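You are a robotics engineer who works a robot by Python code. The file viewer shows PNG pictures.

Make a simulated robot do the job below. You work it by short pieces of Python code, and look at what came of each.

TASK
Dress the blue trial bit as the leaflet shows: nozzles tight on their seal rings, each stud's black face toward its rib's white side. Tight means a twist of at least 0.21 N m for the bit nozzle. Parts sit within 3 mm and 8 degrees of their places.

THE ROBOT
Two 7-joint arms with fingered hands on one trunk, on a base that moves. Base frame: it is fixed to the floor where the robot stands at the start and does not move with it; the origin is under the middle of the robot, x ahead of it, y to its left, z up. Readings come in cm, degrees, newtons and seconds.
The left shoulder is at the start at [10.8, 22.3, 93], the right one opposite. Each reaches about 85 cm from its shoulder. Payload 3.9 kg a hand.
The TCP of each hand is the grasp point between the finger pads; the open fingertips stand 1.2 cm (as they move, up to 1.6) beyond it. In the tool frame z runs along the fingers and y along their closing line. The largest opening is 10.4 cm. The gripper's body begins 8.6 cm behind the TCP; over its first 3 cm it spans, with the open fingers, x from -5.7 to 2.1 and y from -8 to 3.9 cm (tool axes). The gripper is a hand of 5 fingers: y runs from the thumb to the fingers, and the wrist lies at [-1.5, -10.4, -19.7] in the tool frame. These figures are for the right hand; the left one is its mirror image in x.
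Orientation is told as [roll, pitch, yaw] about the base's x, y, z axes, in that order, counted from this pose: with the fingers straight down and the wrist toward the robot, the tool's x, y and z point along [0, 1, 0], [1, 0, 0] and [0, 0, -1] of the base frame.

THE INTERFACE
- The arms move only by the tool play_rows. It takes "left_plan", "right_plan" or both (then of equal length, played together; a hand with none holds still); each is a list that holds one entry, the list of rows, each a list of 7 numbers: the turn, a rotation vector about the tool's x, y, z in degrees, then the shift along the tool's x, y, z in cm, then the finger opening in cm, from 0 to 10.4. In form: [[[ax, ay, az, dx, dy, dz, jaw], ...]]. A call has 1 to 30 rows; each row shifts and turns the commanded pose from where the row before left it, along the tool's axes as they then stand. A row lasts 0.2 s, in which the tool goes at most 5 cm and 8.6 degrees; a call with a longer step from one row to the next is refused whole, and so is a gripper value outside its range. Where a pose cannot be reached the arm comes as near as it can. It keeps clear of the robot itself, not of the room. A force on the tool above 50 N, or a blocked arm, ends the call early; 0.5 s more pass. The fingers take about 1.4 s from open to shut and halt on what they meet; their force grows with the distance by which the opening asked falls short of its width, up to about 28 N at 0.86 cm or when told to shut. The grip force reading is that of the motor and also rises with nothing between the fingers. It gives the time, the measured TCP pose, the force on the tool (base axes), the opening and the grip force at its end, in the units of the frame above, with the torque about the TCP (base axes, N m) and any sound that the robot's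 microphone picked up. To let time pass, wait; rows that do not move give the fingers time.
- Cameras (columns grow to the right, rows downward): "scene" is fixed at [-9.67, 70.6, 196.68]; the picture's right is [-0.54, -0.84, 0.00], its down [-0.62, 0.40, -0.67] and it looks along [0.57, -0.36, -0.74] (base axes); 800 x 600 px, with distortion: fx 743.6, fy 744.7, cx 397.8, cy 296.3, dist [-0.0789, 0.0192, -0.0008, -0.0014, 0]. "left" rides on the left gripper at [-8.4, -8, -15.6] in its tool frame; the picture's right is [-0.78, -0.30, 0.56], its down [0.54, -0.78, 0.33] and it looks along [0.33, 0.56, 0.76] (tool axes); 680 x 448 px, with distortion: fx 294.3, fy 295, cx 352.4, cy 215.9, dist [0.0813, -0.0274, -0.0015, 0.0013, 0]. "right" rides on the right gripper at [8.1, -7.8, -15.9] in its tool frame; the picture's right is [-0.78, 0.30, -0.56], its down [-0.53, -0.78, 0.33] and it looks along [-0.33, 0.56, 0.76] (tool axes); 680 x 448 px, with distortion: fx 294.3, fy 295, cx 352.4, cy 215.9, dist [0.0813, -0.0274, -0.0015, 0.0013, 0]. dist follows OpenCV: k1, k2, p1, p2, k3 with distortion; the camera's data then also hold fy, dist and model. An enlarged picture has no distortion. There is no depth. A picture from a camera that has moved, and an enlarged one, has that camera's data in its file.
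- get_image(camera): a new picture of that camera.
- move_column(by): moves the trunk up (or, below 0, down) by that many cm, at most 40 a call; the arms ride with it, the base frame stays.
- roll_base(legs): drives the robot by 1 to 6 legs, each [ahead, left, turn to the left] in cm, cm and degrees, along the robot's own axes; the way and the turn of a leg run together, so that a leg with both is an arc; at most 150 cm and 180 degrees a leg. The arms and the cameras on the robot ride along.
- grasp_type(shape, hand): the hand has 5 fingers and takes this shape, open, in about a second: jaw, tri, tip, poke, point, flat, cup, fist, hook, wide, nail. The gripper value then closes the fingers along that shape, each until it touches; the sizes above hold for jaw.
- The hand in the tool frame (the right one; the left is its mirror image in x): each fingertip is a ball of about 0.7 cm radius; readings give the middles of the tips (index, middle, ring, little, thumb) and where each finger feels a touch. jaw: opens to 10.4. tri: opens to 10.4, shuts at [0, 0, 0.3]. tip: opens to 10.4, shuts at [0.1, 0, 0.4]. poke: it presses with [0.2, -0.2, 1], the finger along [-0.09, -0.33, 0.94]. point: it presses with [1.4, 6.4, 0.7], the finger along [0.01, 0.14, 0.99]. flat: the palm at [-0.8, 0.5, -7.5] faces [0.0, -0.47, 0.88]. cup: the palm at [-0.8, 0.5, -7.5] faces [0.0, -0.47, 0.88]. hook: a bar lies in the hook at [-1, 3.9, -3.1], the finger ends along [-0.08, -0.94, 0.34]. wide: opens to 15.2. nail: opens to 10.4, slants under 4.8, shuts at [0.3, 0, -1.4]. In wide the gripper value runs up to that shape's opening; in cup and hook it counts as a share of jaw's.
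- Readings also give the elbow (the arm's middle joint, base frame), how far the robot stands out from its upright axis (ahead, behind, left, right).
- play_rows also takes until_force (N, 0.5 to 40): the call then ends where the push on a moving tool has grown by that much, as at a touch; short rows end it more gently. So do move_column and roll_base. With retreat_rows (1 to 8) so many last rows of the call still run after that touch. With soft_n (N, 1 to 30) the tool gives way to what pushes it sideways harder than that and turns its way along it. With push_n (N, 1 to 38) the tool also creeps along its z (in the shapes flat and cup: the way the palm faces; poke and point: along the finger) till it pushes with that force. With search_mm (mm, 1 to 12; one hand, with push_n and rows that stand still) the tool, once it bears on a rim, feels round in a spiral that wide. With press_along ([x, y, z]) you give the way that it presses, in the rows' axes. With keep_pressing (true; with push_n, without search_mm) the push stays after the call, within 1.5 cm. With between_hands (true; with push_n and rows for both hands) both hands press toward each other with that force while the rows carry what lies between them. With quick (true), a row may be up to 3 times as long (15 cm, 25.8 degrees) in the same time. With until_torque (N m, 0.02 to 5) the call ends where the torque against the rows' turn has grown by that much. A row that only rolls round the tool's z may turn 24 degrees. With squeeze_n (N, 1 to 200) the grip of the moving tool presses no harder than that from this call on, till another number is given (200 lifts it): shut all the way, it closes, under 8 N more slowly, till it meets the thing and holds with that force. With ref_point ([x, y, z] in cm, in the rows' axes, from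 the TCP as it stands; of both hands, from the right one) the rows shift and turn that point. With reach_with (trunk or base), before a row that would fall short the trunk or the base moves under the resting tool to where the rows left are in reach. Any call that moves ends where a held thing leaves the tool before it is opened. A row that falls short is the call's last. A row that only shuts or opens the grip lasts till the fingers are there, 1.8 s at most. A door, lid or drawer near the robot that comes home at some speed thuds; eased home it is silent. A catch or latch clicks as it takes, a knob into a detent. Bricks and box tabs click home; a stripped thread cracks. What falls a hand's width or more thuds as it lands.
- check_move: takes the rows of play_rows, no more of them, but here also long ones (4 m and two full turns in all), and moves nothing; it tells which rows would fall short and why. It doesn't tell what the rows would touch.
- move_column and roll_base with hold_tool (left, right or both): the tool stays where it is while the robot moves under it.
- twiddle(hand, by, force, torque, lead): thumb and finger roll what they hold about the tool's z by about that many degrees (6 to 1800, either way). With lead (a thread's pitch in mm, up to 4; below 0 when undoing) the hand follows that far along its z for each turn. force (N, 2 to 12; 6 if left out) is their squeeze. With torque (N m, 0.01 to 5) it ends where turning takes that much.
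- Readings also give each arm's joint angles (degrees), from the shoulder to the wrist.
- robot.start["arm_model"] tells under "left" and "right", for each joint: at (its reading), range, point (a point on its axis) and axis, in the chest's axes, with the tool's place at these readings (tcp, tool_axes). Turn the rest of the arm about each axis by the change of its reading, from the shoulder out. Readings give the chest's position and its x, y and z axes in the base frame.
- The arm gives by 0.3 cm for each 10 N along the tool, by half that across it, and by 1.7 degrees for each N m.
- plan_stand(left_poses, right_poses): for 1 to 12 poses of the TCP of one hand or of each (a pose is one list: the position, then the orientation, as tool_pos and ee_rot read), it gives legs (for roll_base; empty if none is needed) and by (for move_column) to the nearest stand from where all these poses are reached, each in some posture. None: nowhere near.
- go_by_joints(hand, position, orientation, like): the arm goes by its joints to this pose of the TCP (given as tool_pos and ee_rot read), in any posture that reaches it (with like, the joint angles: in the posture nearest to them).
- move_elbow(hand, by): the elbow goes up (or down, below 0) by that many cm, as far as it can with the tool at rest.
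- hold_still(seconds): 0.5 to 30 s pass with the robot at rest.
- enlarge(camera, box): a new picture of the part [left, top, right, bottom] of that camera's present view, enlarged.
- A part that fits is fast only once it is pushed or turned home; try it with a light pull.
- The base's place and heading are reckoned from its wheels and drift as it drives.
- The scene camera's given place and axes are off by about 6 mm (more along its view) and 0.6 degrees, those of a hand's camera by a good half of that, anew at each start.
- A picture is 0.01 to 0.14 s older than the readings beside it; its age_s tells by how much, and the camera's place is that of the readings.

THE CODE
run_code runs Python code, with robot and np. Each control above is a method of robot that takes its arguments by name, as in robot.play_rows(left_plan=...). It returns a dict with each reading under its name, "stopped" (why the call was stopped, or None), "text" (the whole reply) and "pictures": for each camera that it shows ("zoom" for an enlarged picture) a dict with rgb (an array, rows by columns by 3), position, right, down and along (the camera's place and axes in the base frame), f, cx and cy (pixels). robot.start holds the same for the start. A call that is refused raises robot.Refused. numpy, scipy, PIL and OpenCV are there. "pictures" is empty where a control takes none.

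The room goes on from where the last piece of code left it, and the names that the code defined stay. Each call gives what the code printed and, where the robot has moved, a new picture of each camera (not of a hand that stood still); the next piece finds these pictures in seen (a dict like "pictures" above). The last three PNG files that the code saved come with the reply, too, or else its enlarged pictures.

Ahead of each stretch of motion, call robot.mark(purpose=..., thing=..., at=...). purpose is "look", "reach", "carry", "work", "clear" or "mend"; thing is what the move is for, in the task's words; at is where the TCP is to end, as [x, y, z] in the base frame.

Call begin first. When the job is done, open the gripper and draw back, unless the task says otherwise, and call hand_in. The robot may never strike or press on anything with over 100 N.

Request:
begin()

```text
The code runs in /workdir/runs/start0.
clock: 0.0
left_tool_pos: [44.57, 29.73, 112.77]
left_ee_rot: [0.0, 0.1, 0.1]
left_force: [0.3, 0.3, 0.1]
left_ft_torque: [-0.01, 0.0, -0.01]
left_opening: 10.38
left_grip_force: 0.0
left_shape: jaw
left_fingertips: [[-0.63, 5.89, 0.34], [1.18, 5.86, 0.41], [2.84, 6.04, -0.01], [4.31, 5.7, -1.91], [0.0, -5.91, 0.16]]
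left_joint angles: [158.5, 53.5, -73.3, 91.9, 98.3, -115.3, 41.3]
left_elbow: [24.22, 47.74, 108.87]
right_tool_pos: [43.31, -5.82, 111.31]
right_ee_rot: [0.0, 0.0, 0.1]
right_force: [0.8, 0.2, 0.4]
right_ft_torque: [-0.02, 0.0, 0.03]
right_opening: 10.35
right_grip_force: 0.0
right_shape: jaw
right_fingertips: [[0.52, 5.77, 0.29], [-1.06, 5.89, 0.33], [-2.77, 5.89, -0.02], [-4.32, 5.65, -1.93], [0.02, -5.87, 0.18]]
right_joint angles: [153.4, 22.2, -66.6, 92.9, -82.3, 115.3, -106.4]
right_elbow: [32.77, -32.81, 114.78]
trunk travel left (down, up): [-7.5, 31.6]
robot x, y, heading: [-0.1, -0.16, -0.2]
stands out: [52.1, 45.2, 55.0, 40.2]
chest position: [7.38, 0.12, 94.28]
chest axes: [[0.9376, -0.0004, -0.3476], [0.0, 1.0, -0.0011], [0.3476, 0.001, 0.9376]]
at 0 s; pictures: scene, right, left
```

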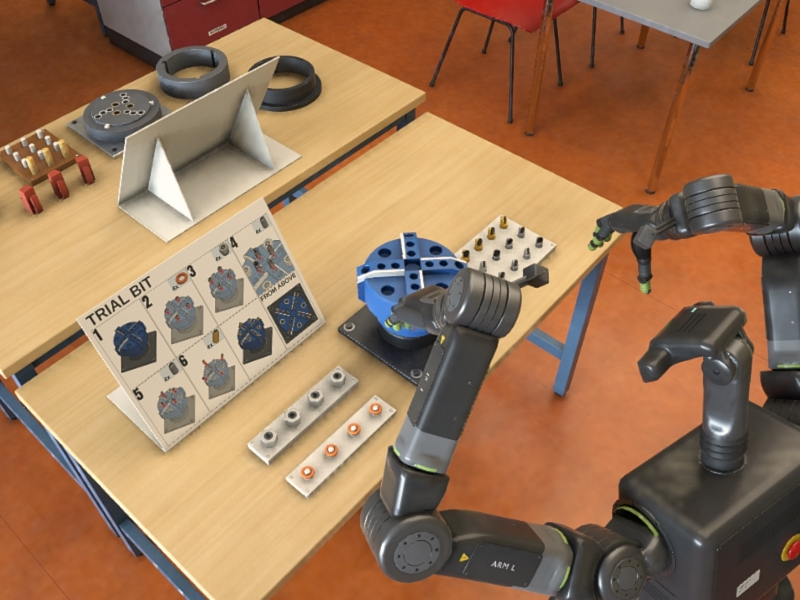

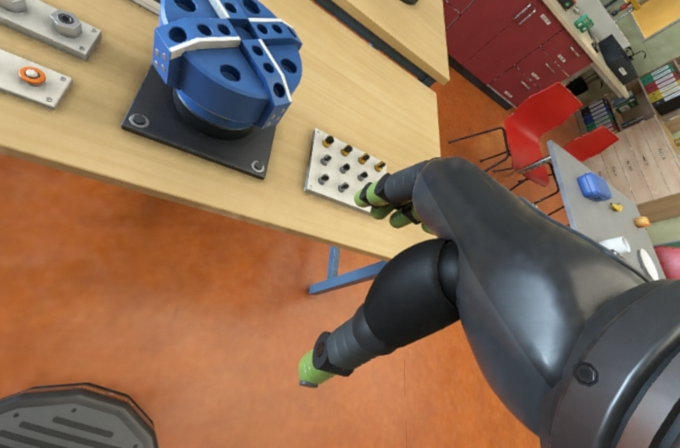

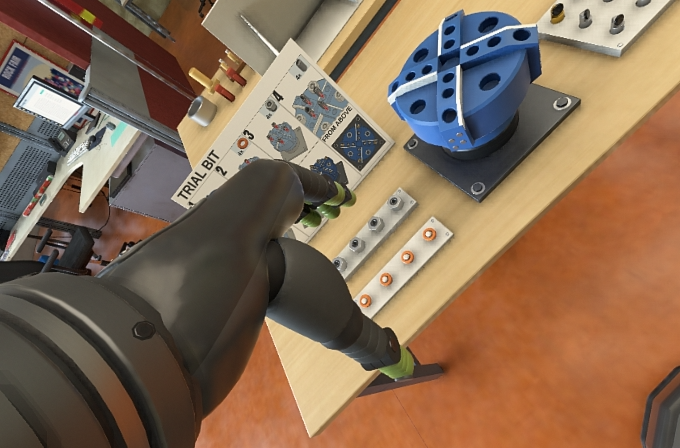

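```python
from PIL import Image
import cv2, json
def save(p, name):
    Image.fromarray(np.asarray(p['rgb']).astype(np.uint8)).save(name)
def zoom(cam, box, name=None):
    r = robot.enlarge(camera=cam, box=box)
    p = r['pictures']['zoom']
    if name: save(p, name)
    return p
z1 = zoom('scene',[70,190,340,460],'z1.png')
print({k:(v if k!='rgb' else v.shape) for k,v in z1.items()})
print(robot.start.keys())
print(robot.start['arm_model'])
z2 = zoom('scene',[75,250,215,390],'z2.png')
z3 = zoom('scene',[190,210,330,350],'z3.png')
```

```text
{'position': array([ -9.67,  70.6 , 196.68]), 'right': array([-0.5374, -0.8433,  0.    ]), 'down': array([-0.6232,  0.3971, -0.6737]), 'along': array([ 0.5682, -0.3621, -0.739 ]), 'f': 1631.4, 'cx': 829.2, 'cy': 236.1, 'age_s': 0.116, 'rgb': (602, 800, 3)}
dict_keys(['stopped', 'text', 'clock', 'left_tool_pos', 'left_ee_rot', 'left_force', 'left_ft_torque', 'left_opening', 'left_grip_force', 'left_shape', 'left_fingertips', 'left_joint angles', 'left_elbow', 'right_tool_pos', 'right_ee_rot', 'right_force', 'right_ft_torque', 'right_opening', 'right_grip_force', 'right_shape', 'right_fingertips', 'right_joint angles', 'right_elbow', 'trunk travel left (down, up)', 'robot x, y, heading', 'stands out', 'chest position', 'chest axes', 'pictures', 'arm_model'])
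{'left': {'at': [158.49, 53.53, -73.32, 91.86, 98.25, -115.3, 41.27], 'range': [[-66.0, 170.0], [-23.0, 147.0], [-147.0, 147.0], [2.0, 144.0], [-164.0, 164.0], [-115.0, 115.0], [-172.0, 172.0]], 'point': [[3.75, 15.25, 0.02], [3.75, 22.2, 0.03], [5.87, 30.1, 5.47], [10.86, 47.39, 19.83], [11.36, 43.19, 28.76], [11.49, 30.94, 45.27], [16.12, 30.94, 42.31]], 'axis': [[0.0004, -1.0, -0.001], [-0.9313, -0.0007, 0.3644], [-0.2163, -0.8037, -0.5543], [0.9762, -0.1701, -0.1342], [-0.0065, 0.596, -0.803], [-0.3545, -0.7523, -0.5554], [-0.8425, -0.0007, 0.5386]], 'slides': [False, False, False, False, False, False, False], 'tcp': [28.16, 29.45, 30.43], 'tool_axes': [[-0.0011, 1.0, -0.0004], [0.9372, 0.0011, 0.3487], [0.3487, 0.0, -0.9372]]}, 'right': {'at': [153.41, 22.23, -66.58, 92.91, -82.28, 115.26, -106.36], 'range': [[-66.0, 170.0], [-23.0, 147.0], [-147.0, 147.0], [2.0, 144.0], [-164.0, 164.0], [-115.0, 115.0], [-172.0, 172.0]], 'point': [[3.76, -15.46, -0.01], [3.76, -22.41, -0.02], [7.82, -26.13, 8.12], [16.87, -33.13, 28.1], [15.52, -25.41, 34.12], [10.95, -7.58, 43.29], [15.59, -7.58, 40.33]], 'axis': [[0.0004, -1.0, -0.001], [0.8953, 0.0008, -0.4454], [0.4124, -0.3791, 0.8284], [-0.8884, -0.3686, 0.2736], [-0.2223, 0.8669, 0.4461], [-0.5173, 0.283, -0.8077], [0.8423, 0.001, -0.5391]], 'slides': [False, False, False, False, False, False, False], 'tcp': [27.61, -6.06, 28.44], 'tool_axes': [[-0.0001, 1.0, 0.0017], [0.9374, -0.0005, 0.3482], [0.3482, 0.0017, -0.9374]]}}
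at 0 s; pictures: z1.png, z2.png, z3.png
```

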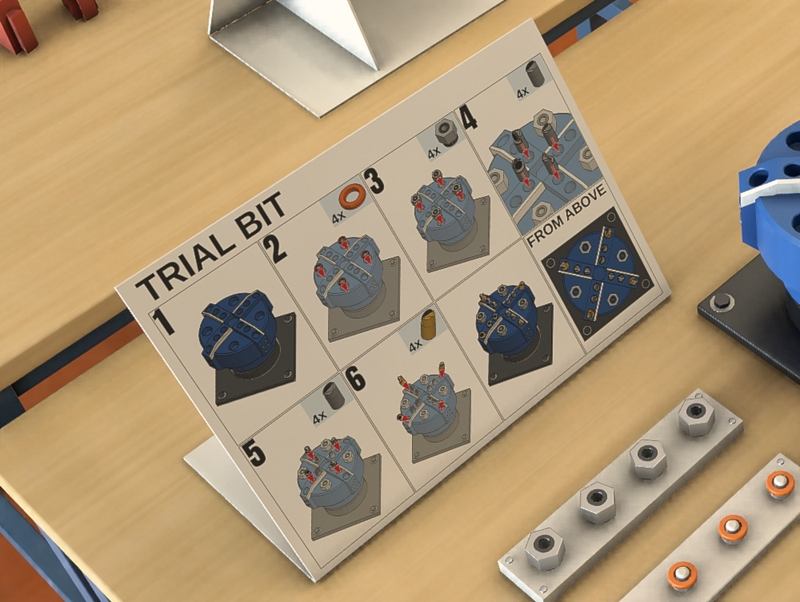

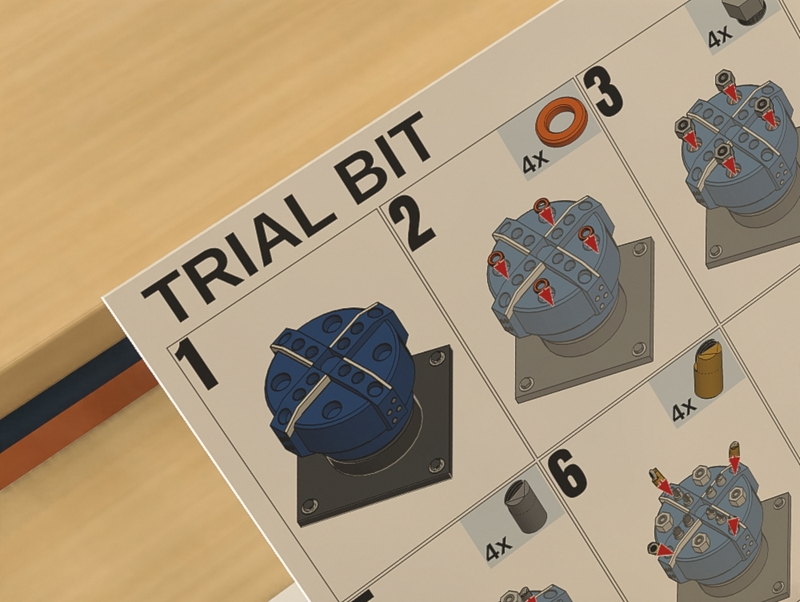

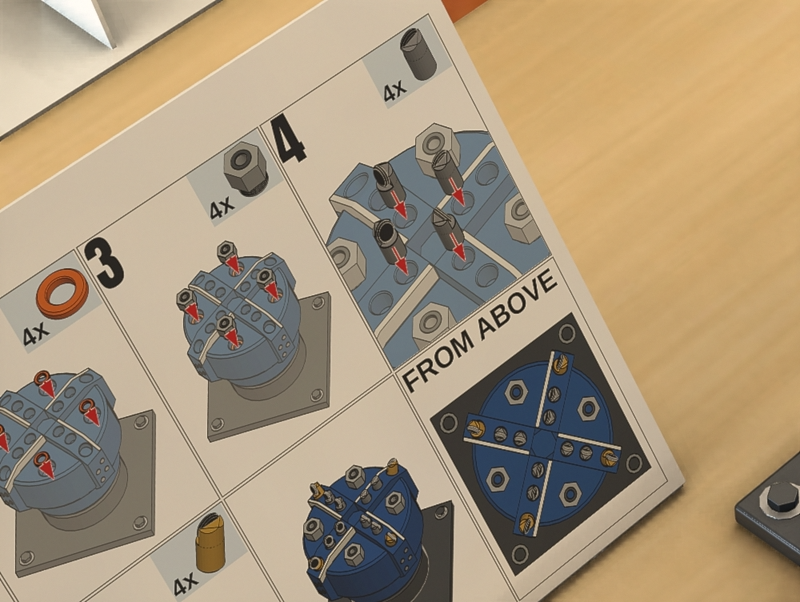

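```python
z1 = zoom('scene',[260,275,325,345],'z1.png')
z2 = zoom('scene',[225,225,305,295],'z2.png')
z3 = zoom('scene',[140,320,280,440],'z3.png')
```

```text
at 0 s; pictures: z1.png, z2.png, z3.png
```

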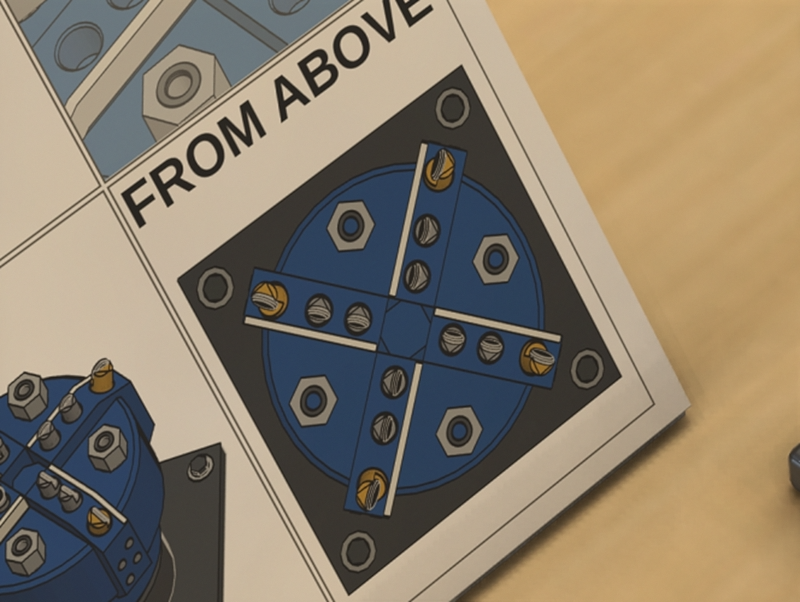

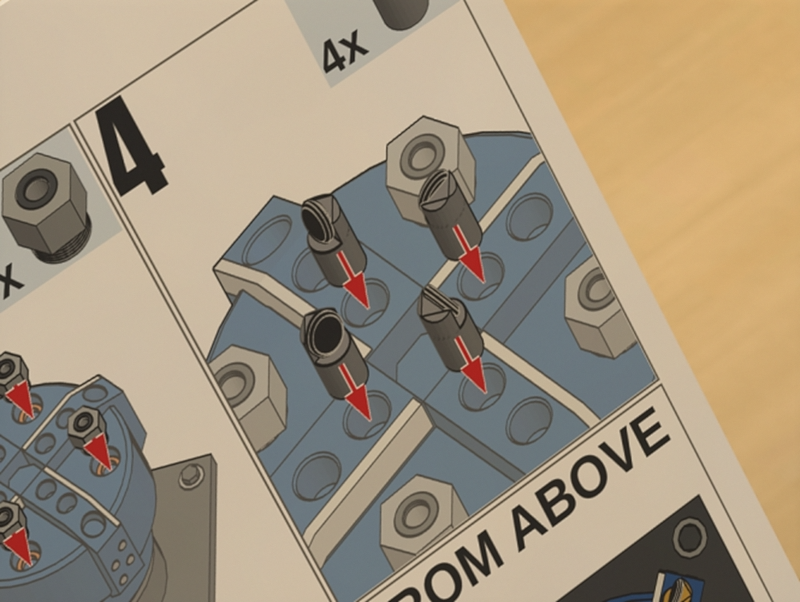

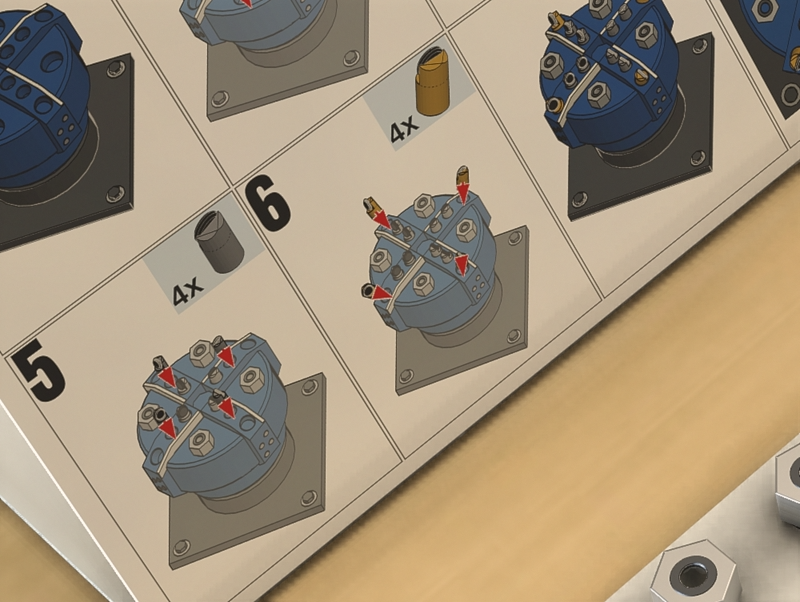

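```python
z1 = zoom('scene',[345,220,478,320],'z1.png')
z2 = zoom('scene',[445,205,565,295],'z2.png')
z3 = zoom('scene',[235,360,415,500],'z3.png')
```

```text
at 0 s; pictures: z1.png, z2.png, z3.png
```

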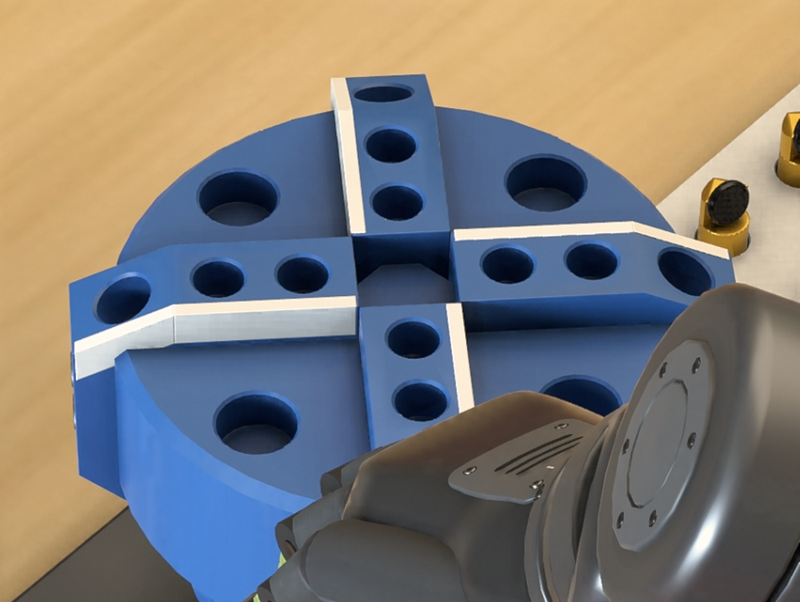

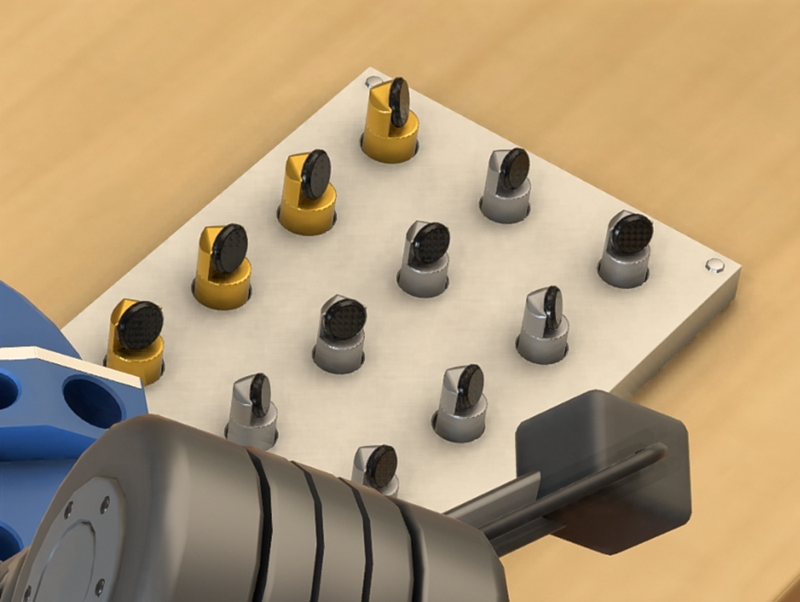

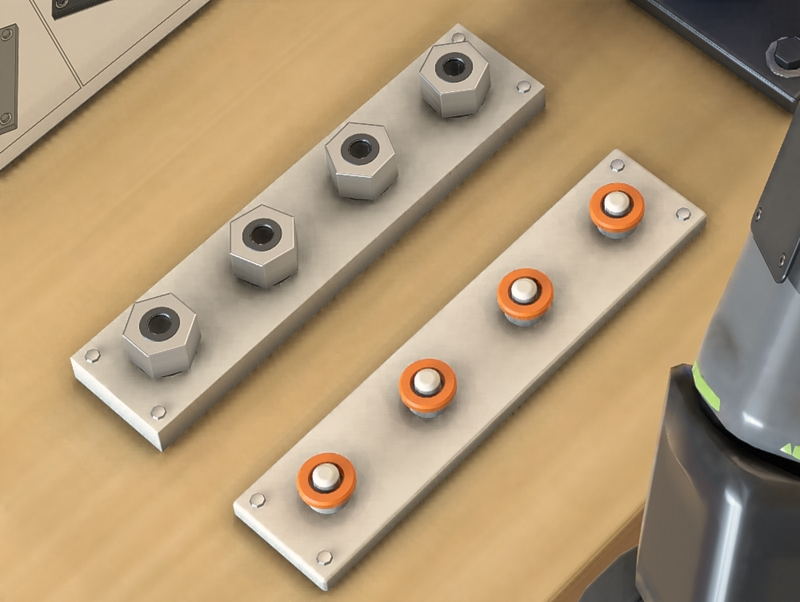

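```python
z1 = zoom('left',[375,0,575,160],'z1.png')
z2 = zoom('right',[295,115,405,215],'z2.png')
z3 = zoom('right',[135,0,315,140],'z3.png')
```

```text
at 0 s; pictures: z1.png, z2.png, z3.png
```

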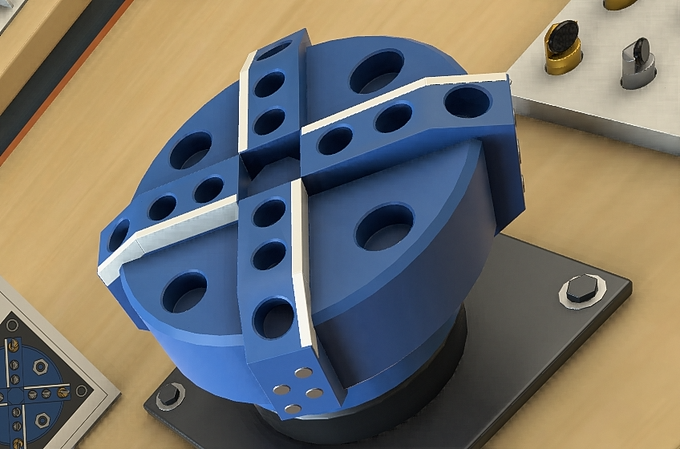

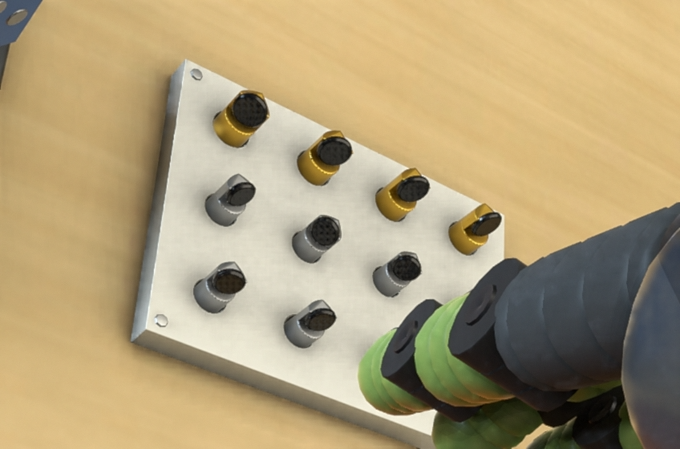

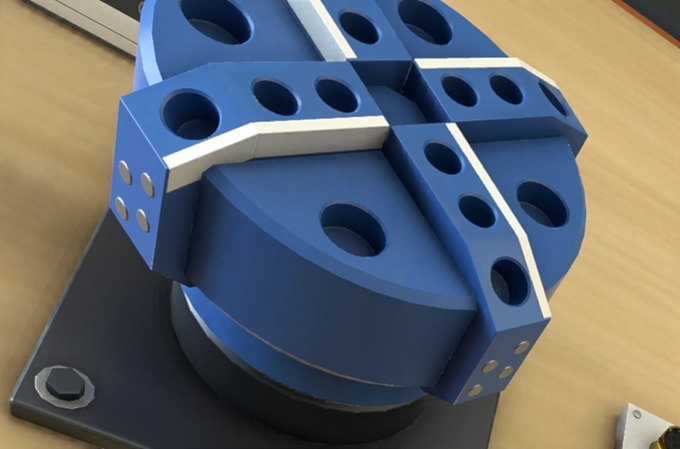

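```python
import time, pickle
from scipy.spatial.transform import Rotation as Rot
from scipy.optimize import least_squares
np.set_printoptions(precision=3, suppress=True, linewidth=160)
def ray(p,u,v):
    if 'dist' in p and p.get('dist') is not None:
        K=np.array([[p['f'],0,p['cx']],[0,p.get('fy',p['f']),p['cy']],[0,0,1]])
        x,y=cv2.undistortPoints(np.array([[[u,v]]],float),K,np.array(p['dist'],float))[0,0]
    else:
        x=(u-p['cx'])/p['f']; y=(v-p['cy'])/p['f']
    d=x*np.array(p['right'])+y*np.array(p['down'])+np.array(p['along'])
    return np.array(p['position'],float), d/np.linalg.norm(d)
def proj(p,X):
    X=np.atleast_2d(X)-np.array(p['position'])
    c=np.stack([X@p['right'],X@p['down'],X@p['along']],1)
    if 'dist' in p and p.get('dist') is not None:
        K=np.array([[p['f'],0,p['cx']],[0,p.get('fy',p['f']),p['cy']],[0,0,1]])
        return cv2.projectPoints(c,np.zeros(3),np.zeros(3),K,np.array(p['dist'],float))[0][:,0]
    return np.stack([p['f']*c[:,0]/c[:,2]+p['cx'],p['f']*c[:,1]/c[:,2]+p['cy']],1)
def tri(rays):
    A=np.zeros((3,3));b=np.zeros(3)
    for o,d in rays:
        M=np.eye(3)-np.outer(d,d);A+=M;b+=M@o
    X=np.linalg.solve(A,b)
    return X,[np.linalg.norm(np.cross(X-o,d)) for o,d in rays]
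def onz(p,u,v,z):
    o,d=ray(p,u,v); return o+d*(z-o[2])/d[2]
for c in ['scene','left','right']:
    print(c,{k:(v if k!='rgb' else v.shape) for k,v in robot.start['pictures'][c].items()})
S_bit = zoom('scene',[345,220,478,320])
L_bit = zoom('left',[375,0,575,160])
R_bit = zoom('right',[135,0,315,140])
for p in (S_bit,L_bit,R_bit): print({k:(v if k!='rgb' else v.shape) for k,v in p.items()})
# rough hole centres: names by direction in the scene picture
pts = {
 'nA':((238,197),(184,292),None),
 'nB':((546,182),(191,150),(426,22)),
 'nD':((257,423),(385,228),None),
}
for a,b,c in [((238,197),(184,292),None),((238,197),(191,150),None),((546,182),(377,71),(542,204)),((257,423),(184,292),None)]:
    rs=[ray(S_bit,*a),ray(L_bit,*b)]
    if c: rs.append(ray(R_bit,*c))
    print(tri(rs))
```

```text
scene {'position': array([ -9.67,  70.6 , 196.68]), 'right': array([-0.537, -0.843,  0.   ]), 'down': array([-0.623,  0.397, -0.674]), 'along': array([ 0.568, -0.362, -0.739]), 'f': 743.6, 'cx': 397.8, 'cy': 296.3, 'fy': 744.7, 'dist': array([-0.079,  0.019, -0.001, -0.001,  0.   ]), 'model': 'radial', 'age_s': 0.116, 'rgb': (600, 800, 3)}
left {'position': array([ 36.68,  21.39, 128.28]), 'right': array([-0.297, -0.778, -0.554]), 'down': array([-0.778,  0.534, -0.332]), 'along': array([ 0.554,  0.332, -0.763]), 'f': 294.3, 'cx': 352.4, 'cy': 215.9, 'fy': 295.0, 'dist': array([ 0.081, -0.027, -0.002,  0.001,  0.   ]), 'model': 'radial', 'age_s': 0.039, 'rgb': (448, 680, 3)}
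right {'position': array([ 35.58,   2.36, 127.02]), 'right': array([ 0.296, -0.775,  0.558]), 'down': array([-0.777, -0.535, -0.331]), 'along': array([ 0.555, -0.336, -0.761]), 'f': 294.3, 'cx': 352.4, 'cy': 215.9, 'fy': 295.0, 'dist': array([ 0.081, -0.027, -0.002,  0.001,  0.   ]), 'model': 'radial', 'age_s': 0.041, 'rgb': (448, 680, 3)}
{'position': array([ -9.67,  70.6 , 196.68]), 'right': array([-0.537, -0.843,  0.   ]), 'down': array([-0.623,  0.397, -0.674]), 'along': array([ 0.568, -0.362, -0.739]), 'f': 4467.8, 'cx': 317.2, 'cy': 458.9, 'age_s': 0.116, 'rgb': (602, 800, 3)}
{'position': array([ 36.68,  21.39, 128.28]), 'right': array([-0.297, -0.778, -0.554]), 'down': array([-0.778,  0.534, -0.332]), 'along': array([ 0.554,  0.332, -0.763]), 'f': 856.7, 'cx': -2.9, 'cy': 604.4, 'age_s': 0.039, 'rgb': (449, 680, 3)}
{'position': array([ 35.58,   2.36, 127.02]), 'right': array([ 0.296, -0.775,  0.558]), 'down': array([-0.777, -0.535, -0.331]), 'along': array([ 0.555, -0.336, -0.761]), 'f': 980.2, 'cx': 750.1, 'cy': 691.5, 'age_s': 0.041, 'rgb': (449, 680, 3)}
(array([74.141, 19.283, 96.095]), [np.float64(3.466467856349124), np.float64(3.466467856349112)])
(array([82.498, 14.99 , 91.869]), [np.float64(0.11913070996815285), np.float64(0.11913070996816312)])
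(array([76.098,  6.734, 93.635]), [np.float64(0.28407868204516146), np.float64(0.32363487089475035), np.float64(0.300747895912791)])
(array([73.475, 19.912, 91.797]), [np.float64(0.13117947148911532), np.float64(0.1311794714891063)])
at 0 s; pictures: 014_zoom.png, 015_zoom.png, 016_zoom.png
```

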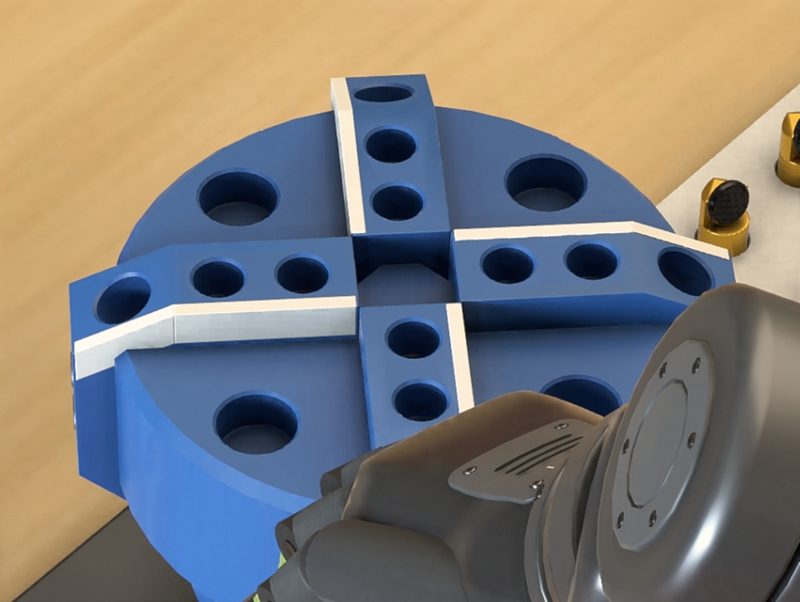

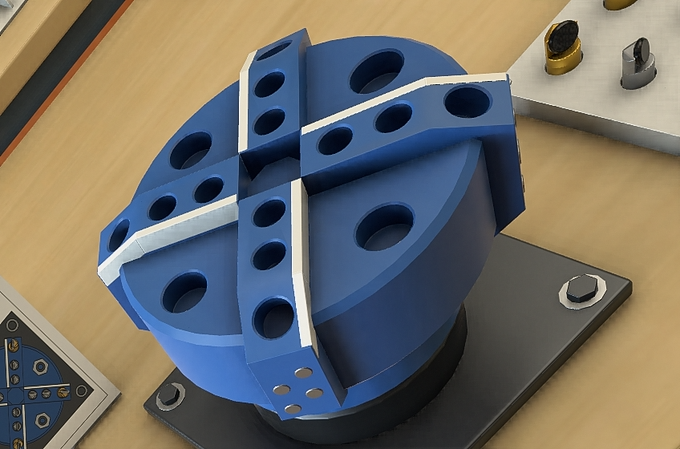

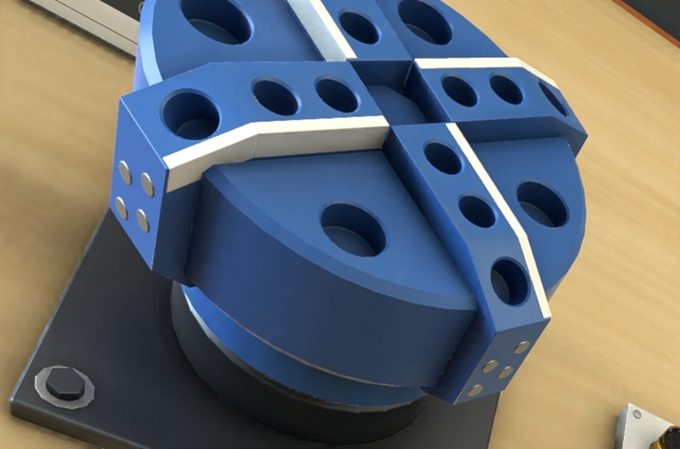

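```python
obs = {
 'U1':((396,202),(269,121),(458,90)),'U2':((390,145),(270,83),(506,88)),'U3':((384,93),(274,50),(552,98)),
 'R1':((508,264),(336,140),(442,158)),'R2':((592,260),(394,118),(477,211)),'R3':((686,272),(467,101),(509,281)),
 'D1':((413,339),(269,212),(337,95)),'D2':((420,400),(269,254),(275,96)),'D3':(None,(273,318),(191,113)),
 'L1':((302,274),(208,189),(358,26)),'L2':((217,277),(163,207),None),'L3':((123,298),(119,234),None),
 'nUL':((238,197),(191,150),(426,22)),'nUR':((546,182),(377,71),(542,204)),'nDL':((257,423),(184,292),(215,17)),'nDR':(None,(385,228),(353,229)),
}
for k,o in obs.items():
    rs=[ray(p,*uv) for p,uv in zip((S_bit,L_bit,R_bit),o) if uv]
    X,e=tri(rs)
    s=''
    if o[1] and o[2]:
        X2,e2=tri([ray(L_bit,*o[1]),ray(R_bit,*o[2])]); s=f'LR {X2} {e2[0]:.2f}'
    print(k,X,np.array(e),s)
L_tr = zoom('left',[320,180,470,320],'z1.png')
R_tr = zoom('right',[0,0,120,115],'z2.png')
S_tr = zoom('scene',[235,360,415,500])
S_st = zoom('scene',[445,205,565,295])
R_st = zoom('right',[295,115,405,215])
L_st = zoom('left',[520,0,680,70],'z3.png')
```

```text
U1 [76.917 12.123 94.871] [0.304 0.395 0.323] LR [75.92  11.986 95.755] 0.22
U2 [79.244 10.825 94.898] [0.313 0.408 0.345] LR [78.183 10.716 95.784] 0.24
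U3 [81.986  9.289 94.26 ] [0.274 0.371 0.308] LR [80.966  9.225 95.066] 0.23
R1 [72.58  10.684 94.947] [0.311 0.356 0.324] LR [71.814 10.581 95.738] 0.22
R2 [71.277  8.352 94.989] [0.299 0.296 0.339] LR [70.736  8.293 95.614] 0.23
R3 [69.736  5.748 94.419] [0.332 0.222 0.322] LR [69.39   5.709 94.929] 0.19
D1 [71.598 14.985 94.819] [0.359 0.396 0.367] LR [70.722 14.768 95.77 ] 0.22
D2 [69.247 16.26  94.862] [0.375 0.428 0.374] LR [68.337 15.992 95.912] 0.21
D3 [65.612 17.503 95.212] [0.244 0.244] LR [65.612 17.503 95.212] 0.24
L1 [75.852 16.424 94.825] [0.328 0.437 0.366] LR [74.726 16.16  95.854] 0.24
L2 [78.576 18.223 93.15 ] [0.114 0.114] 
L3 [79.975 20.982 92.495] [0.123 0.123] 
nUL [81.234 15.522 93.303] [0.295 0.453 0.373] LR [79.929 15.289 94.365] 0.26
nUR [76.098  6.734 93.635] [0.284 0.324 0.301] LR [75.37   6.707 94.341] 0.21
nDL [72.332 20.361 93.329] [0.35  0.466 0.391] LR [71.171 19.949 94.558] 0.22
nDR [66.693 11.401 94.412] [0.23 0.23] LR [66.693 11.401 94.412] 0.23
at 0 s; pictures: z1.png, z2.png, z3.png
```

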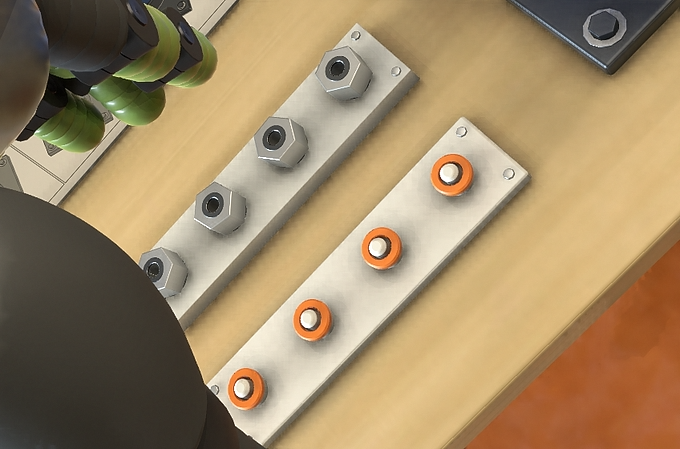

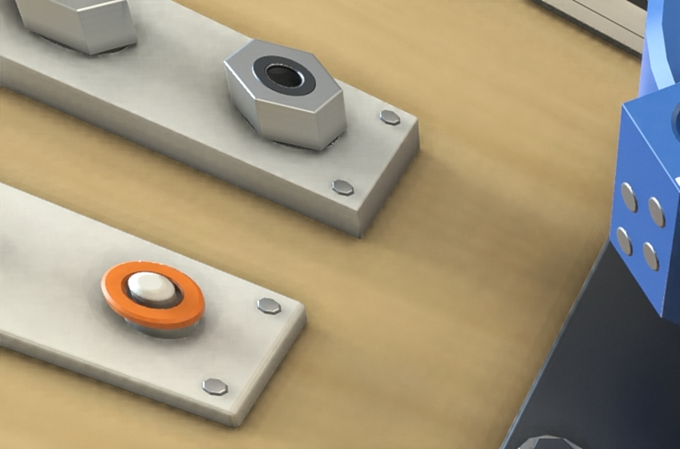

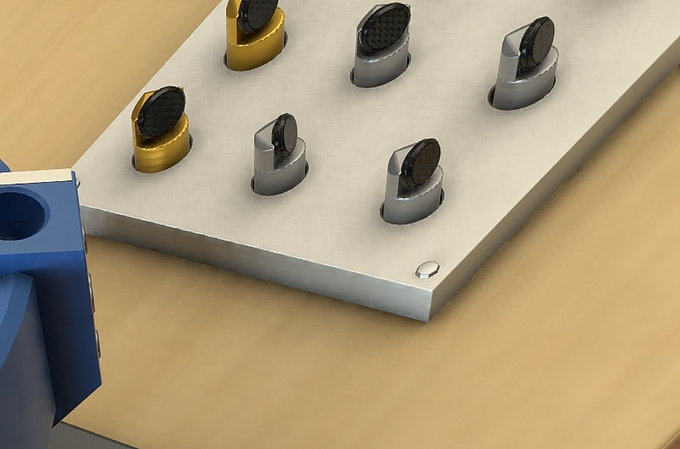

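```python
def T3(*a):
    X,e=tri([ray(p,*uv) for p,uv in a]); return X,np.array(e)
print('ring pins')
for s,l,r in [((617,202),(449,172),(151,286)),((524,288),(378,246),None),((427,379),(309,318),None),((325,475),(242,387),None)]:
    print(T3((S_tr,s),(L_tr,l)), T3((S_tr,s),(L_tr,l),(R_tr,r)) if r else '', T3((L_tr,l),(R_tr,r)) if r else '')
print('nozzles')
for s,l,r in [((454,66),(337,68),(283,75)),((359,148),(273,138),None),((262,233),(213,205),None),((160,323),(154,269),None)]:
    print(T3((S_tr,s),(L_tr,l)), T3((S_tr,s),(L_tr,l),(R_tr,r)) if r else '', T3((L_tr,l),(R_tr,r)) if r else '')
print('tray screws')
for s,l,r in [((618,165),(461,131),(268,305)),((684,214),(509,174),(215,386)),((459,38),(356,35),(390,117)),((524,87),(396,71),(342,187))]:
    print(T3((S_tr,s),(L_tr,l),(R_tr,r)),T3((L_tr,l),(R_tr,r)))
print('stud discs')
for s,r,l in [((140,325),(249,108),(163,112)),((229,248),(335,151),None),((316,174),(414,188),None),((399,102),(485,223),None),((260,395),(240,193),(286,134)),((345,319),(323,232),(387,27)),((432,243),(405,267),None),((381,465),(229,281),(421,166)),((470,387),(319,319),(537,45))]:
    print(T3((S_st,s),(R_st,r)), T3((S_st,s),(R_st,r),(L_st,l)) if l else '', T3((R_st,r),(L_st,l)) if l else '')
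print('stud tray screw',T3((R_st,(161,320)),(L_st,(427,269))), 'tray corner bottom', T3((R_st,(132,341)),(L_st,(427,321))))
P0=robot.start['pictures']
print('table corners',[onz(P0['scene'],u,v,76.5) for u,v in [(428,112),(624,206),(213,598),(17,390),(500,355)]])
z1 = zoom('scene',[232,312,278,368],'z1.png')
z2 = zoom('scene',[485,208,552,258],'z2.png')
z3 = zoom('scene',[325,360,395,425],'z3.png')
```

```text
ring pins
(array([61.073, 30.687, 75.856]), array([0.089, 0.089])) (array([60.128, 31.028, 78.013]), array([0.465, 0.693, 0.559])) (array([58.829, 29.781, 81.085]), array([0.093, 0.093]))
(array([59.321, 36.574, 75.899]), array([0.04, 0.04]))  
(array([57.534, 42.479, 75.947]), array([0.009, 0.009]))  
(array([55.794, 48.403, 75.923]), array([0.004, 0.004]))  
nozzles
(array([70.773, 33.62 , 77.272]), array([0.072, 0.072])) (array([69.675, 33.869, 79.205]), array([0.392, 0.684, 0.536])) (array([67.789, 32.468, 82.132]), array([0.156, 0.156]))
(array([69.011, 39.561, 77.292]), array([0.031, 0.031]))  
(array([67.273, 45.382, 77.23 ]), array([0.014, 0.014]))  
(array([65.586, 51.248, 77.131]), array([0.001, 0.001]))  
tray screws
(array([62.63 , 29.483, 76.649]), array([0.472, 0.678, 0.543])) (array([61.248, 28.364, 79.681]), array([0.099, 0.099]))
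(array([58.807, 28.344, 76.592]), array([0.48 , 0.675, 0.563])) (array([57.65 , 27.292, 79.638]), array([0.11, 0.11]))
(array([72.336, 32.24 , 77.224]), array([0.419, 0.688, 0.55 ])) (array([70.337, 30.943, 80.23 ]), array([0.179, 0.179]))
(array([68.309, 31.075, 77.209]), array([0.449, 0.687, 0.551])) (array([66.558, 29.844, 80.233]), array([0.149, 0.149]))
stud discs
(array([82.892, -6.538, 80.234]), array([0.28, 0.28])) (array([82.641, -6.557, 80.464]), array([0.341, 0.279, 0.242])) (array([82.073, -6.44 , 81.194]), array([0.155, 0.155]))
(array([ 84.319, -11.383,  80.178]), array([0.257, 0.257]))  
(array([ 85.378, -15.929,  80.555]), array([0.259, 0.259]))  
(array([ 86.387, -20.333,  80.913]), array([0.177, 0.177]))  
(array([78.237, -8.095, 80.021]), array([0.311, 0.311])) (array([77.989, -8.066, 80.346]), array([0.391, 0.268, 0.208])) (array([77.653, -7.986, 80.951]), array([0.104, 0.104]))
(array([ 79.392, -12.576,  80.181]), array([0.245, 0.245])) (array([ 79.175, -12.509,  80.461]), array([0.303, 0.207, 0.137])) (array([ 79.026, -12.481,  80.798]), array([0.076, 0.076]))
(array([ 80.351, -17.027,  80.706]), array([0.254, 0.254]))  
(array([73.555, -9.527, 79.946]), array([0.322, 0.322])) (array([73.38 , -9.485, 80.177]), array([0.35 , 0.309, 0.12 ])) (array([73.26 , -9.438, 80.578]), array([0.147, 0.147]))
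(array([ 74.632, -14.114,  80.226]), array([0.328, 0.328])) (array([ 74.499, -14.048,  80.444]), array([0.371, 0.289, 0.095])) (array([ 74.569, -14.09 ,  80.625]), array([0.109, 0.109]))
stud tray screw (array([70.613, -7.888, 78.92 ]), array([0.078, 0.078])) tray corner bottom (array([69.88 , -7.498, 77.323]), array([0.094, 0.094]))
table corners [array([137.766, -33.551,  76.5  ]), array([ 78.065, -51.966,  76.5  ]), array([43.144, 72.337, 76.5  ]), array([102.21 ,  89.417,  76.5  ]), array([57.816,  2.802, 76.5  ])]
at 0 s; pictures: z1.png, z2.png, z3.png
```

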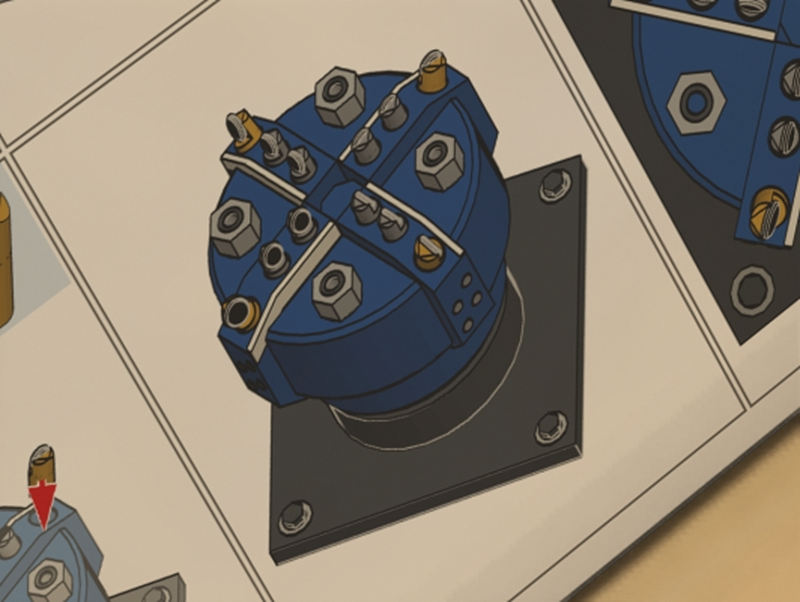

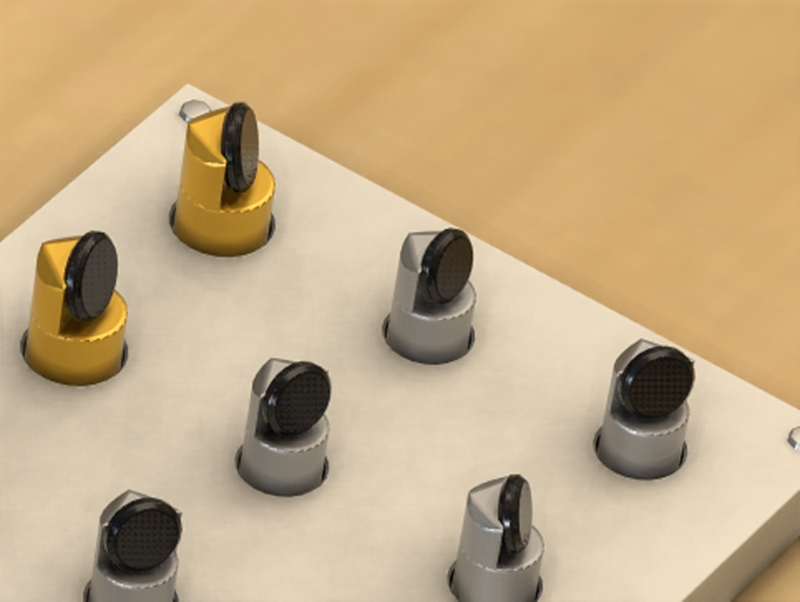

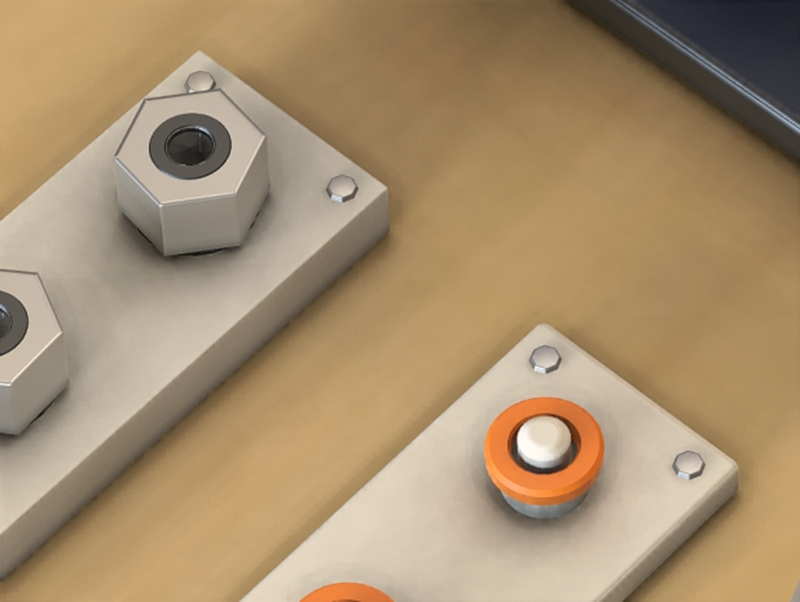

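```python
AM=robot.start['arm_model']
R0=np.array([[0,1,0],[1,0,0],[0,0,-1]],float).T   # columns: tool axes in base
def rpy2R(rpy): return Rot.from_euler('xyz',rpy,degrees=True).as_matrix()@R0
def R2rpy(R): return Rot.from_matrix(R@R0.T).as_euler('xyz',degrees=True)
def rod(a,t):
    K=np.array([[0,-a[2],a[1]],[a[2],0,-a[0]],[-a[1],a[0],0]]); return np.eye(3)+np.sin(t)*K+(1-np.cos(t))*K@K
ARM={h:dict(at=np.array(AM[h]['at']),rng=np.array(AM[h]['range']),pt=np.array(AM[h]['point']),ax=np.array([np.array(a)/np.linalg.norm(a) for a in AM[h]['axis']]),tcp=np.array(AM[h]['tcp']),R=np.array(AM[h]['tool_axes']).T) for h in AM}
def fk(h,q,full=False):
    m=ARM[h];R=np.eye(3);t=np.zeros(3);P=[];A=[]
    for i in range(7):
        P.append(R@m['pt'][i]+t);A.append(R@m['ax'][i])
        Ri=rod(m['ax'][i],np.radians(q[i]-m['at'][i]));ti=m['pt'][i]-Ri@m['pt'][i]
        t=R@ti+t;R=R@Ri
    p=R@m['tcp']+t;Rt=R@m['R']
    return (p,Rt,np.array(P),np.array(A)) if full else (p,Rt)
def ik(h,p,R,q0,it=60,center=0.0):
    m=ARM[h];q=np.array(q0,float);lo,hi=m['rng'][:,0],m['rng'][:,1];mid=(lo+hi)/2;half=(hi-lo)/2
    for k in range(it):
        pp,RR,P,A=fk(h,q,True)
        e=np.r_[p-pp,20*Rot.from_matrix(R@RR.T).as_rotvec()]
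        J=np.r_[np.cross(A,pp-P).T,20*A.T]
        Ji=J.T@np.linalg.inv(J@J.T+0.5*np.eye(6))
        dq=Ji@e
        if center and k<it-8:
            g=-center*((q-mid)/half)**5; dq+=(np.eye(7)-Ji@J)@g
        n=np.abs(dq).max()
        if n>0.4: dq*=0.4/n
        q=np.clip(q+np.degrees(dq),lo,hi)
        if not center and np.linalg.norm(e)<0.01: break
    pp,RR=fk(h,q)
    return q,np.linalg.norm(np.r_[p-pp,20*Rot.from_matrix(R@RR.T).as_rotvec()])
st=robot.start
Cp=np.array(st['chest position']);CR=np.array(st['chest axes']).T
for h in ('left','right'):
    p,R=fk(h,st[h+'_joint angles']);print(Cp+CR@p,R2rpy(CR@R),st[h+'_tool_pos'])
def P6(p,yaw,roll=0,pitch=0): return [float(x) for x in p]+[roll,pitch,yaw]
t0=time.time()
LP=[P6((60,30.5,79),0),P6((55,48,79),0),P6((64.5,50.5,80),0),P6((80.5,15.4,95),0),P6((80.5,15.4,95),-70),P6((67,11.5,95),-70),P6((67,11.5,103),0)]
RP=[P6((73,-9.5,80),16),P6((86,-20,80),40),P6((77,-23,80),-20),P6((78.5,10.8,97),60),P6((77,18.5,97),-30),P6((69,16,97),60),P6((71,8.3,97),150)]
print(robot.plan_stand(left_poses=LP,right_poses=RP)['text'])
print(robot.plan_stand(left_poses=LP,right_poses=RP[:-1])['text'])
print(robot.plan_stand(left_poses=LP)['text'],time.time()-t0)
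```

```text
[ 44.338  29.545 112.994] [-0.045 -0.07   0.003] [44.57, 29.73, 112.77]
[ 43.16   -5.926 111.338] [-0.047 -0.021 -0.027] [43.31, -5.82, 111.31]
legs: [[30.0, 7.5, 0.0]]
by: 20.0
legs: [[30.0, 7.5, 0.0]]
by: 20.0
legs: [[22.5, -7.5, 0.0]]
by: 0.0 0.7353897094726562
at 0 s; pictures: scene
```

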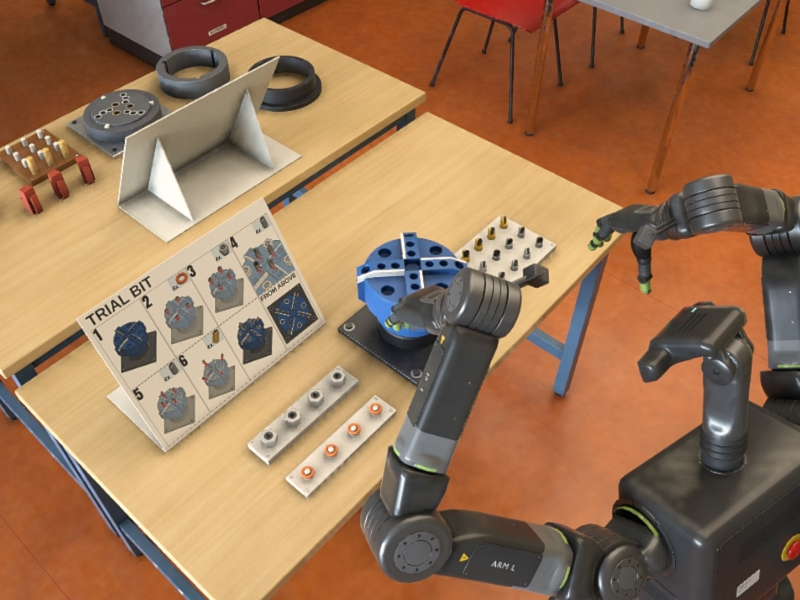

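```python
def chest_of(bx,by,hd,cz,pitch,cx=7.4):
    Rb=Rot.from_euler('z',hd,degrees=True).as_matrix()
    return np.array([bx,by,0])+Rb@np.array([cx,0,cz]), Rb@Rot.from_euler('y',pitch,degrees=True).as_matrix()
def yawrange(h,C,p,y0,q0,step=10,marg=3,tilt=None):
    Cp,CR=C;out=[]
    rng=ARM[h]['rng']
    def sol(y,q):
        R=rpy2R([0,0,y])
        if tilt is not None: R=tilt@R
        return ik(h,CR.T@(np.array(p)-Cp),CR.T@R,q,it=22,center=0.15)
    q,e=sol(y0,q0);q,e=sol(y0,q);q,e=sol(y0,q)
    if e>0.2: return None
    qs=q
    for s in (-1,1):
        q=qs;y=y0
        while abs(y-y0)<260:
            q2,e=sol(y+s*step,q)
            if e>0.2 or np.abs(q2-q).max()>45: break
            q=q2;y+=s*step
        out.append(y)
    return out
t0=time.time()
qL=st['left_joint angles'];qR=st['right_joint angles']
for (bx,by,hd) in [(25,0,16),(30,1,16),(30,7.5,0)]:
  for cz,pitch in [(114,20),(114,5),(124,20),(124,0)]:
    C=chest_of(bx,by,hd,cz,pitch)
    print((bx,by,hd,cz,pitch),'L bit',yawrange('left',C,(74,13.6,97),hd-30,qL),'L ring',yawrange('left',C,(57,40,79),hd-30,qL),'L stud',yawrange('left',C,(76,-10,80),hd-70,qL),'R bit',yawrange('right',C,(74,13.6,97),hd+30,qR),'R stud',yawrange('right',C,(80,-14,80),hd+30,qR))
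print(time.time()-t0)
```

```text
(25, 0, 16, 114, 20) L bit [-184, 116] L ring [-224, 106] L stud [-114, 16] R bit [-214, 76] R stud [-214, 46]
(25, 0, 16, 114, 5) L bit [-184, 116] L ring [-224, 76] L stud [-114, 16] R bit [-214, 76] R stud [-214, 46]
(25, 0, 16, 124, 20) L bit [-224, 106] L ring [-224, 86] L stud [-104, 16] R bit [-214, 86] R stud [6, 56]
(25, 0, 16, 124, 0) L bit [-224, 106] L ring [-224, 86] L stud [-104, 6] R bit [-214, 86] R stud [16, 56]
(30, 1, 16, 114, 20) L bit [-234, 106] L ring [-234, 6] L stud [-134, 16] R bit [-214, 86] R stud [-214, 56]
(30, 1, 16, 114, 5) L bit [-234, 106] L ring [-234, 6] L stud [-134, 16] R bit [-214, 86] R stud [-214, 56]
(30, 1, 16, 124, 20) L bit [-244, 86] L ring [-244, 86] L stud [-124, 16] R bit [-214, 86] R stud [26, 66]
(30, 1, 16, 124, 0) L bit [-244, 86] L ring [-244, 96] L stud [-124, 16] R bit [-214, 86] R stud [36, 66]
(30, 7.5, 0, 114, 20) L bit [-260, 90] L ring None L stud [-160, 30] R bit [-230, 80] R stud [-230, 40]
(30, 7.5, 0, 114, 5) L bit [-260, 100] L ring [-250, -30] L stud [-160, 30] R bit [-230, 80] R stud [-230, 40]
(30, 7.5, 0, 124, 20) L bit [-260, 60] L ring [-290, 140] L stud [-150, 30] R bit [-230, 80] R stud [0, 50]
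(30, 7.5, 0, 124, 0) L bit [-260, 60] L ring None L stud [-150, 30] R bit [-230, 80] R stud [10, 50]
22.177496433258057
at 0 s; pictures: none, as the robot has not moved
```

```python
def pose(r,h): return np.array(r[h+'_tool_pos'],float), rpy2R(r[h+'_ee_rot'])
def rows_of(p,R,poses):
    rows=[]
    for p2,R2,j in poses:
        w=Rot.from_matrix(R.T@R2).as_rotvec(degrees=True); d=R.T@(np.array(p2)-p)
        rows.append([float(x) for x in w]+[float(x) for x in d]+[float(j)]); p,R=np.array(p2,float),R2
    return rows
def emu(h,stand,wps):
    bx,by,hd,up=stand
    Rb=Rot.from_euler('z',hd,degrees=True).as_matrix()
    poses=[(Rb.T@(np.array(p)-[bx,by,up]),Rb.T@rpy2R([0,0,y]),5) for p,y in wps]
    p,R=pose(st,h)
    return robot.check_move(**{h+'_plan':[rows_of(p,R,poses)]})
B=(74,13.6,98)
for stand in [(28,0,16,20)]:
    print(emu('right',stand,[((74,0,105),16),((80,-14,90),16),((80,-14,80),16),((80,-14,80),-30),((80,-14,80),60),((78,-5,104),30),(B,60),(B,0),(B,-30),(B,-60),(B,-90),(B,-120),(B,-150),(B,-180),(B,-210)])['text'])
    print(emu('left',stand,[((57,40,90),0),((57,40,79),0),((65,35,104),0),(B,0),(B,40),(B,70),(B,30),(B,-30),(B,-60),(B,-90),(B,-120),(B,-150),(B,-180),(B,-210)])['text'])
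```

```text
every row is in reach
right fingertips at the last pose, as now bent (base frame): [[43.4, 4.1, 77.7], [44.5, 5.3, 77.6], [45.8, 6.5, 78.0], [47.0, 7.4, 79.9], [51.9, -4.0, 77.7]]
left hand would fall short: row 1, 2 (row 1: joint 4 at its end (1 is at the shoulder); short by 9.0 cm and 4.0 degrees; another posture of the arm reaches the last pose; with reach_with the robot looks for a place from which the rows are in reach)
left fingertips at the last pose, as now bent (base frame): [[44.2, 4.8, 77.9], [42.9, 3.7, 77.8], [41.6, 2.6, 78.2], [40.8, 1.3, 80.1], [51.9, -4.0, 78.0]]
at 0 s; pictures: scene
```

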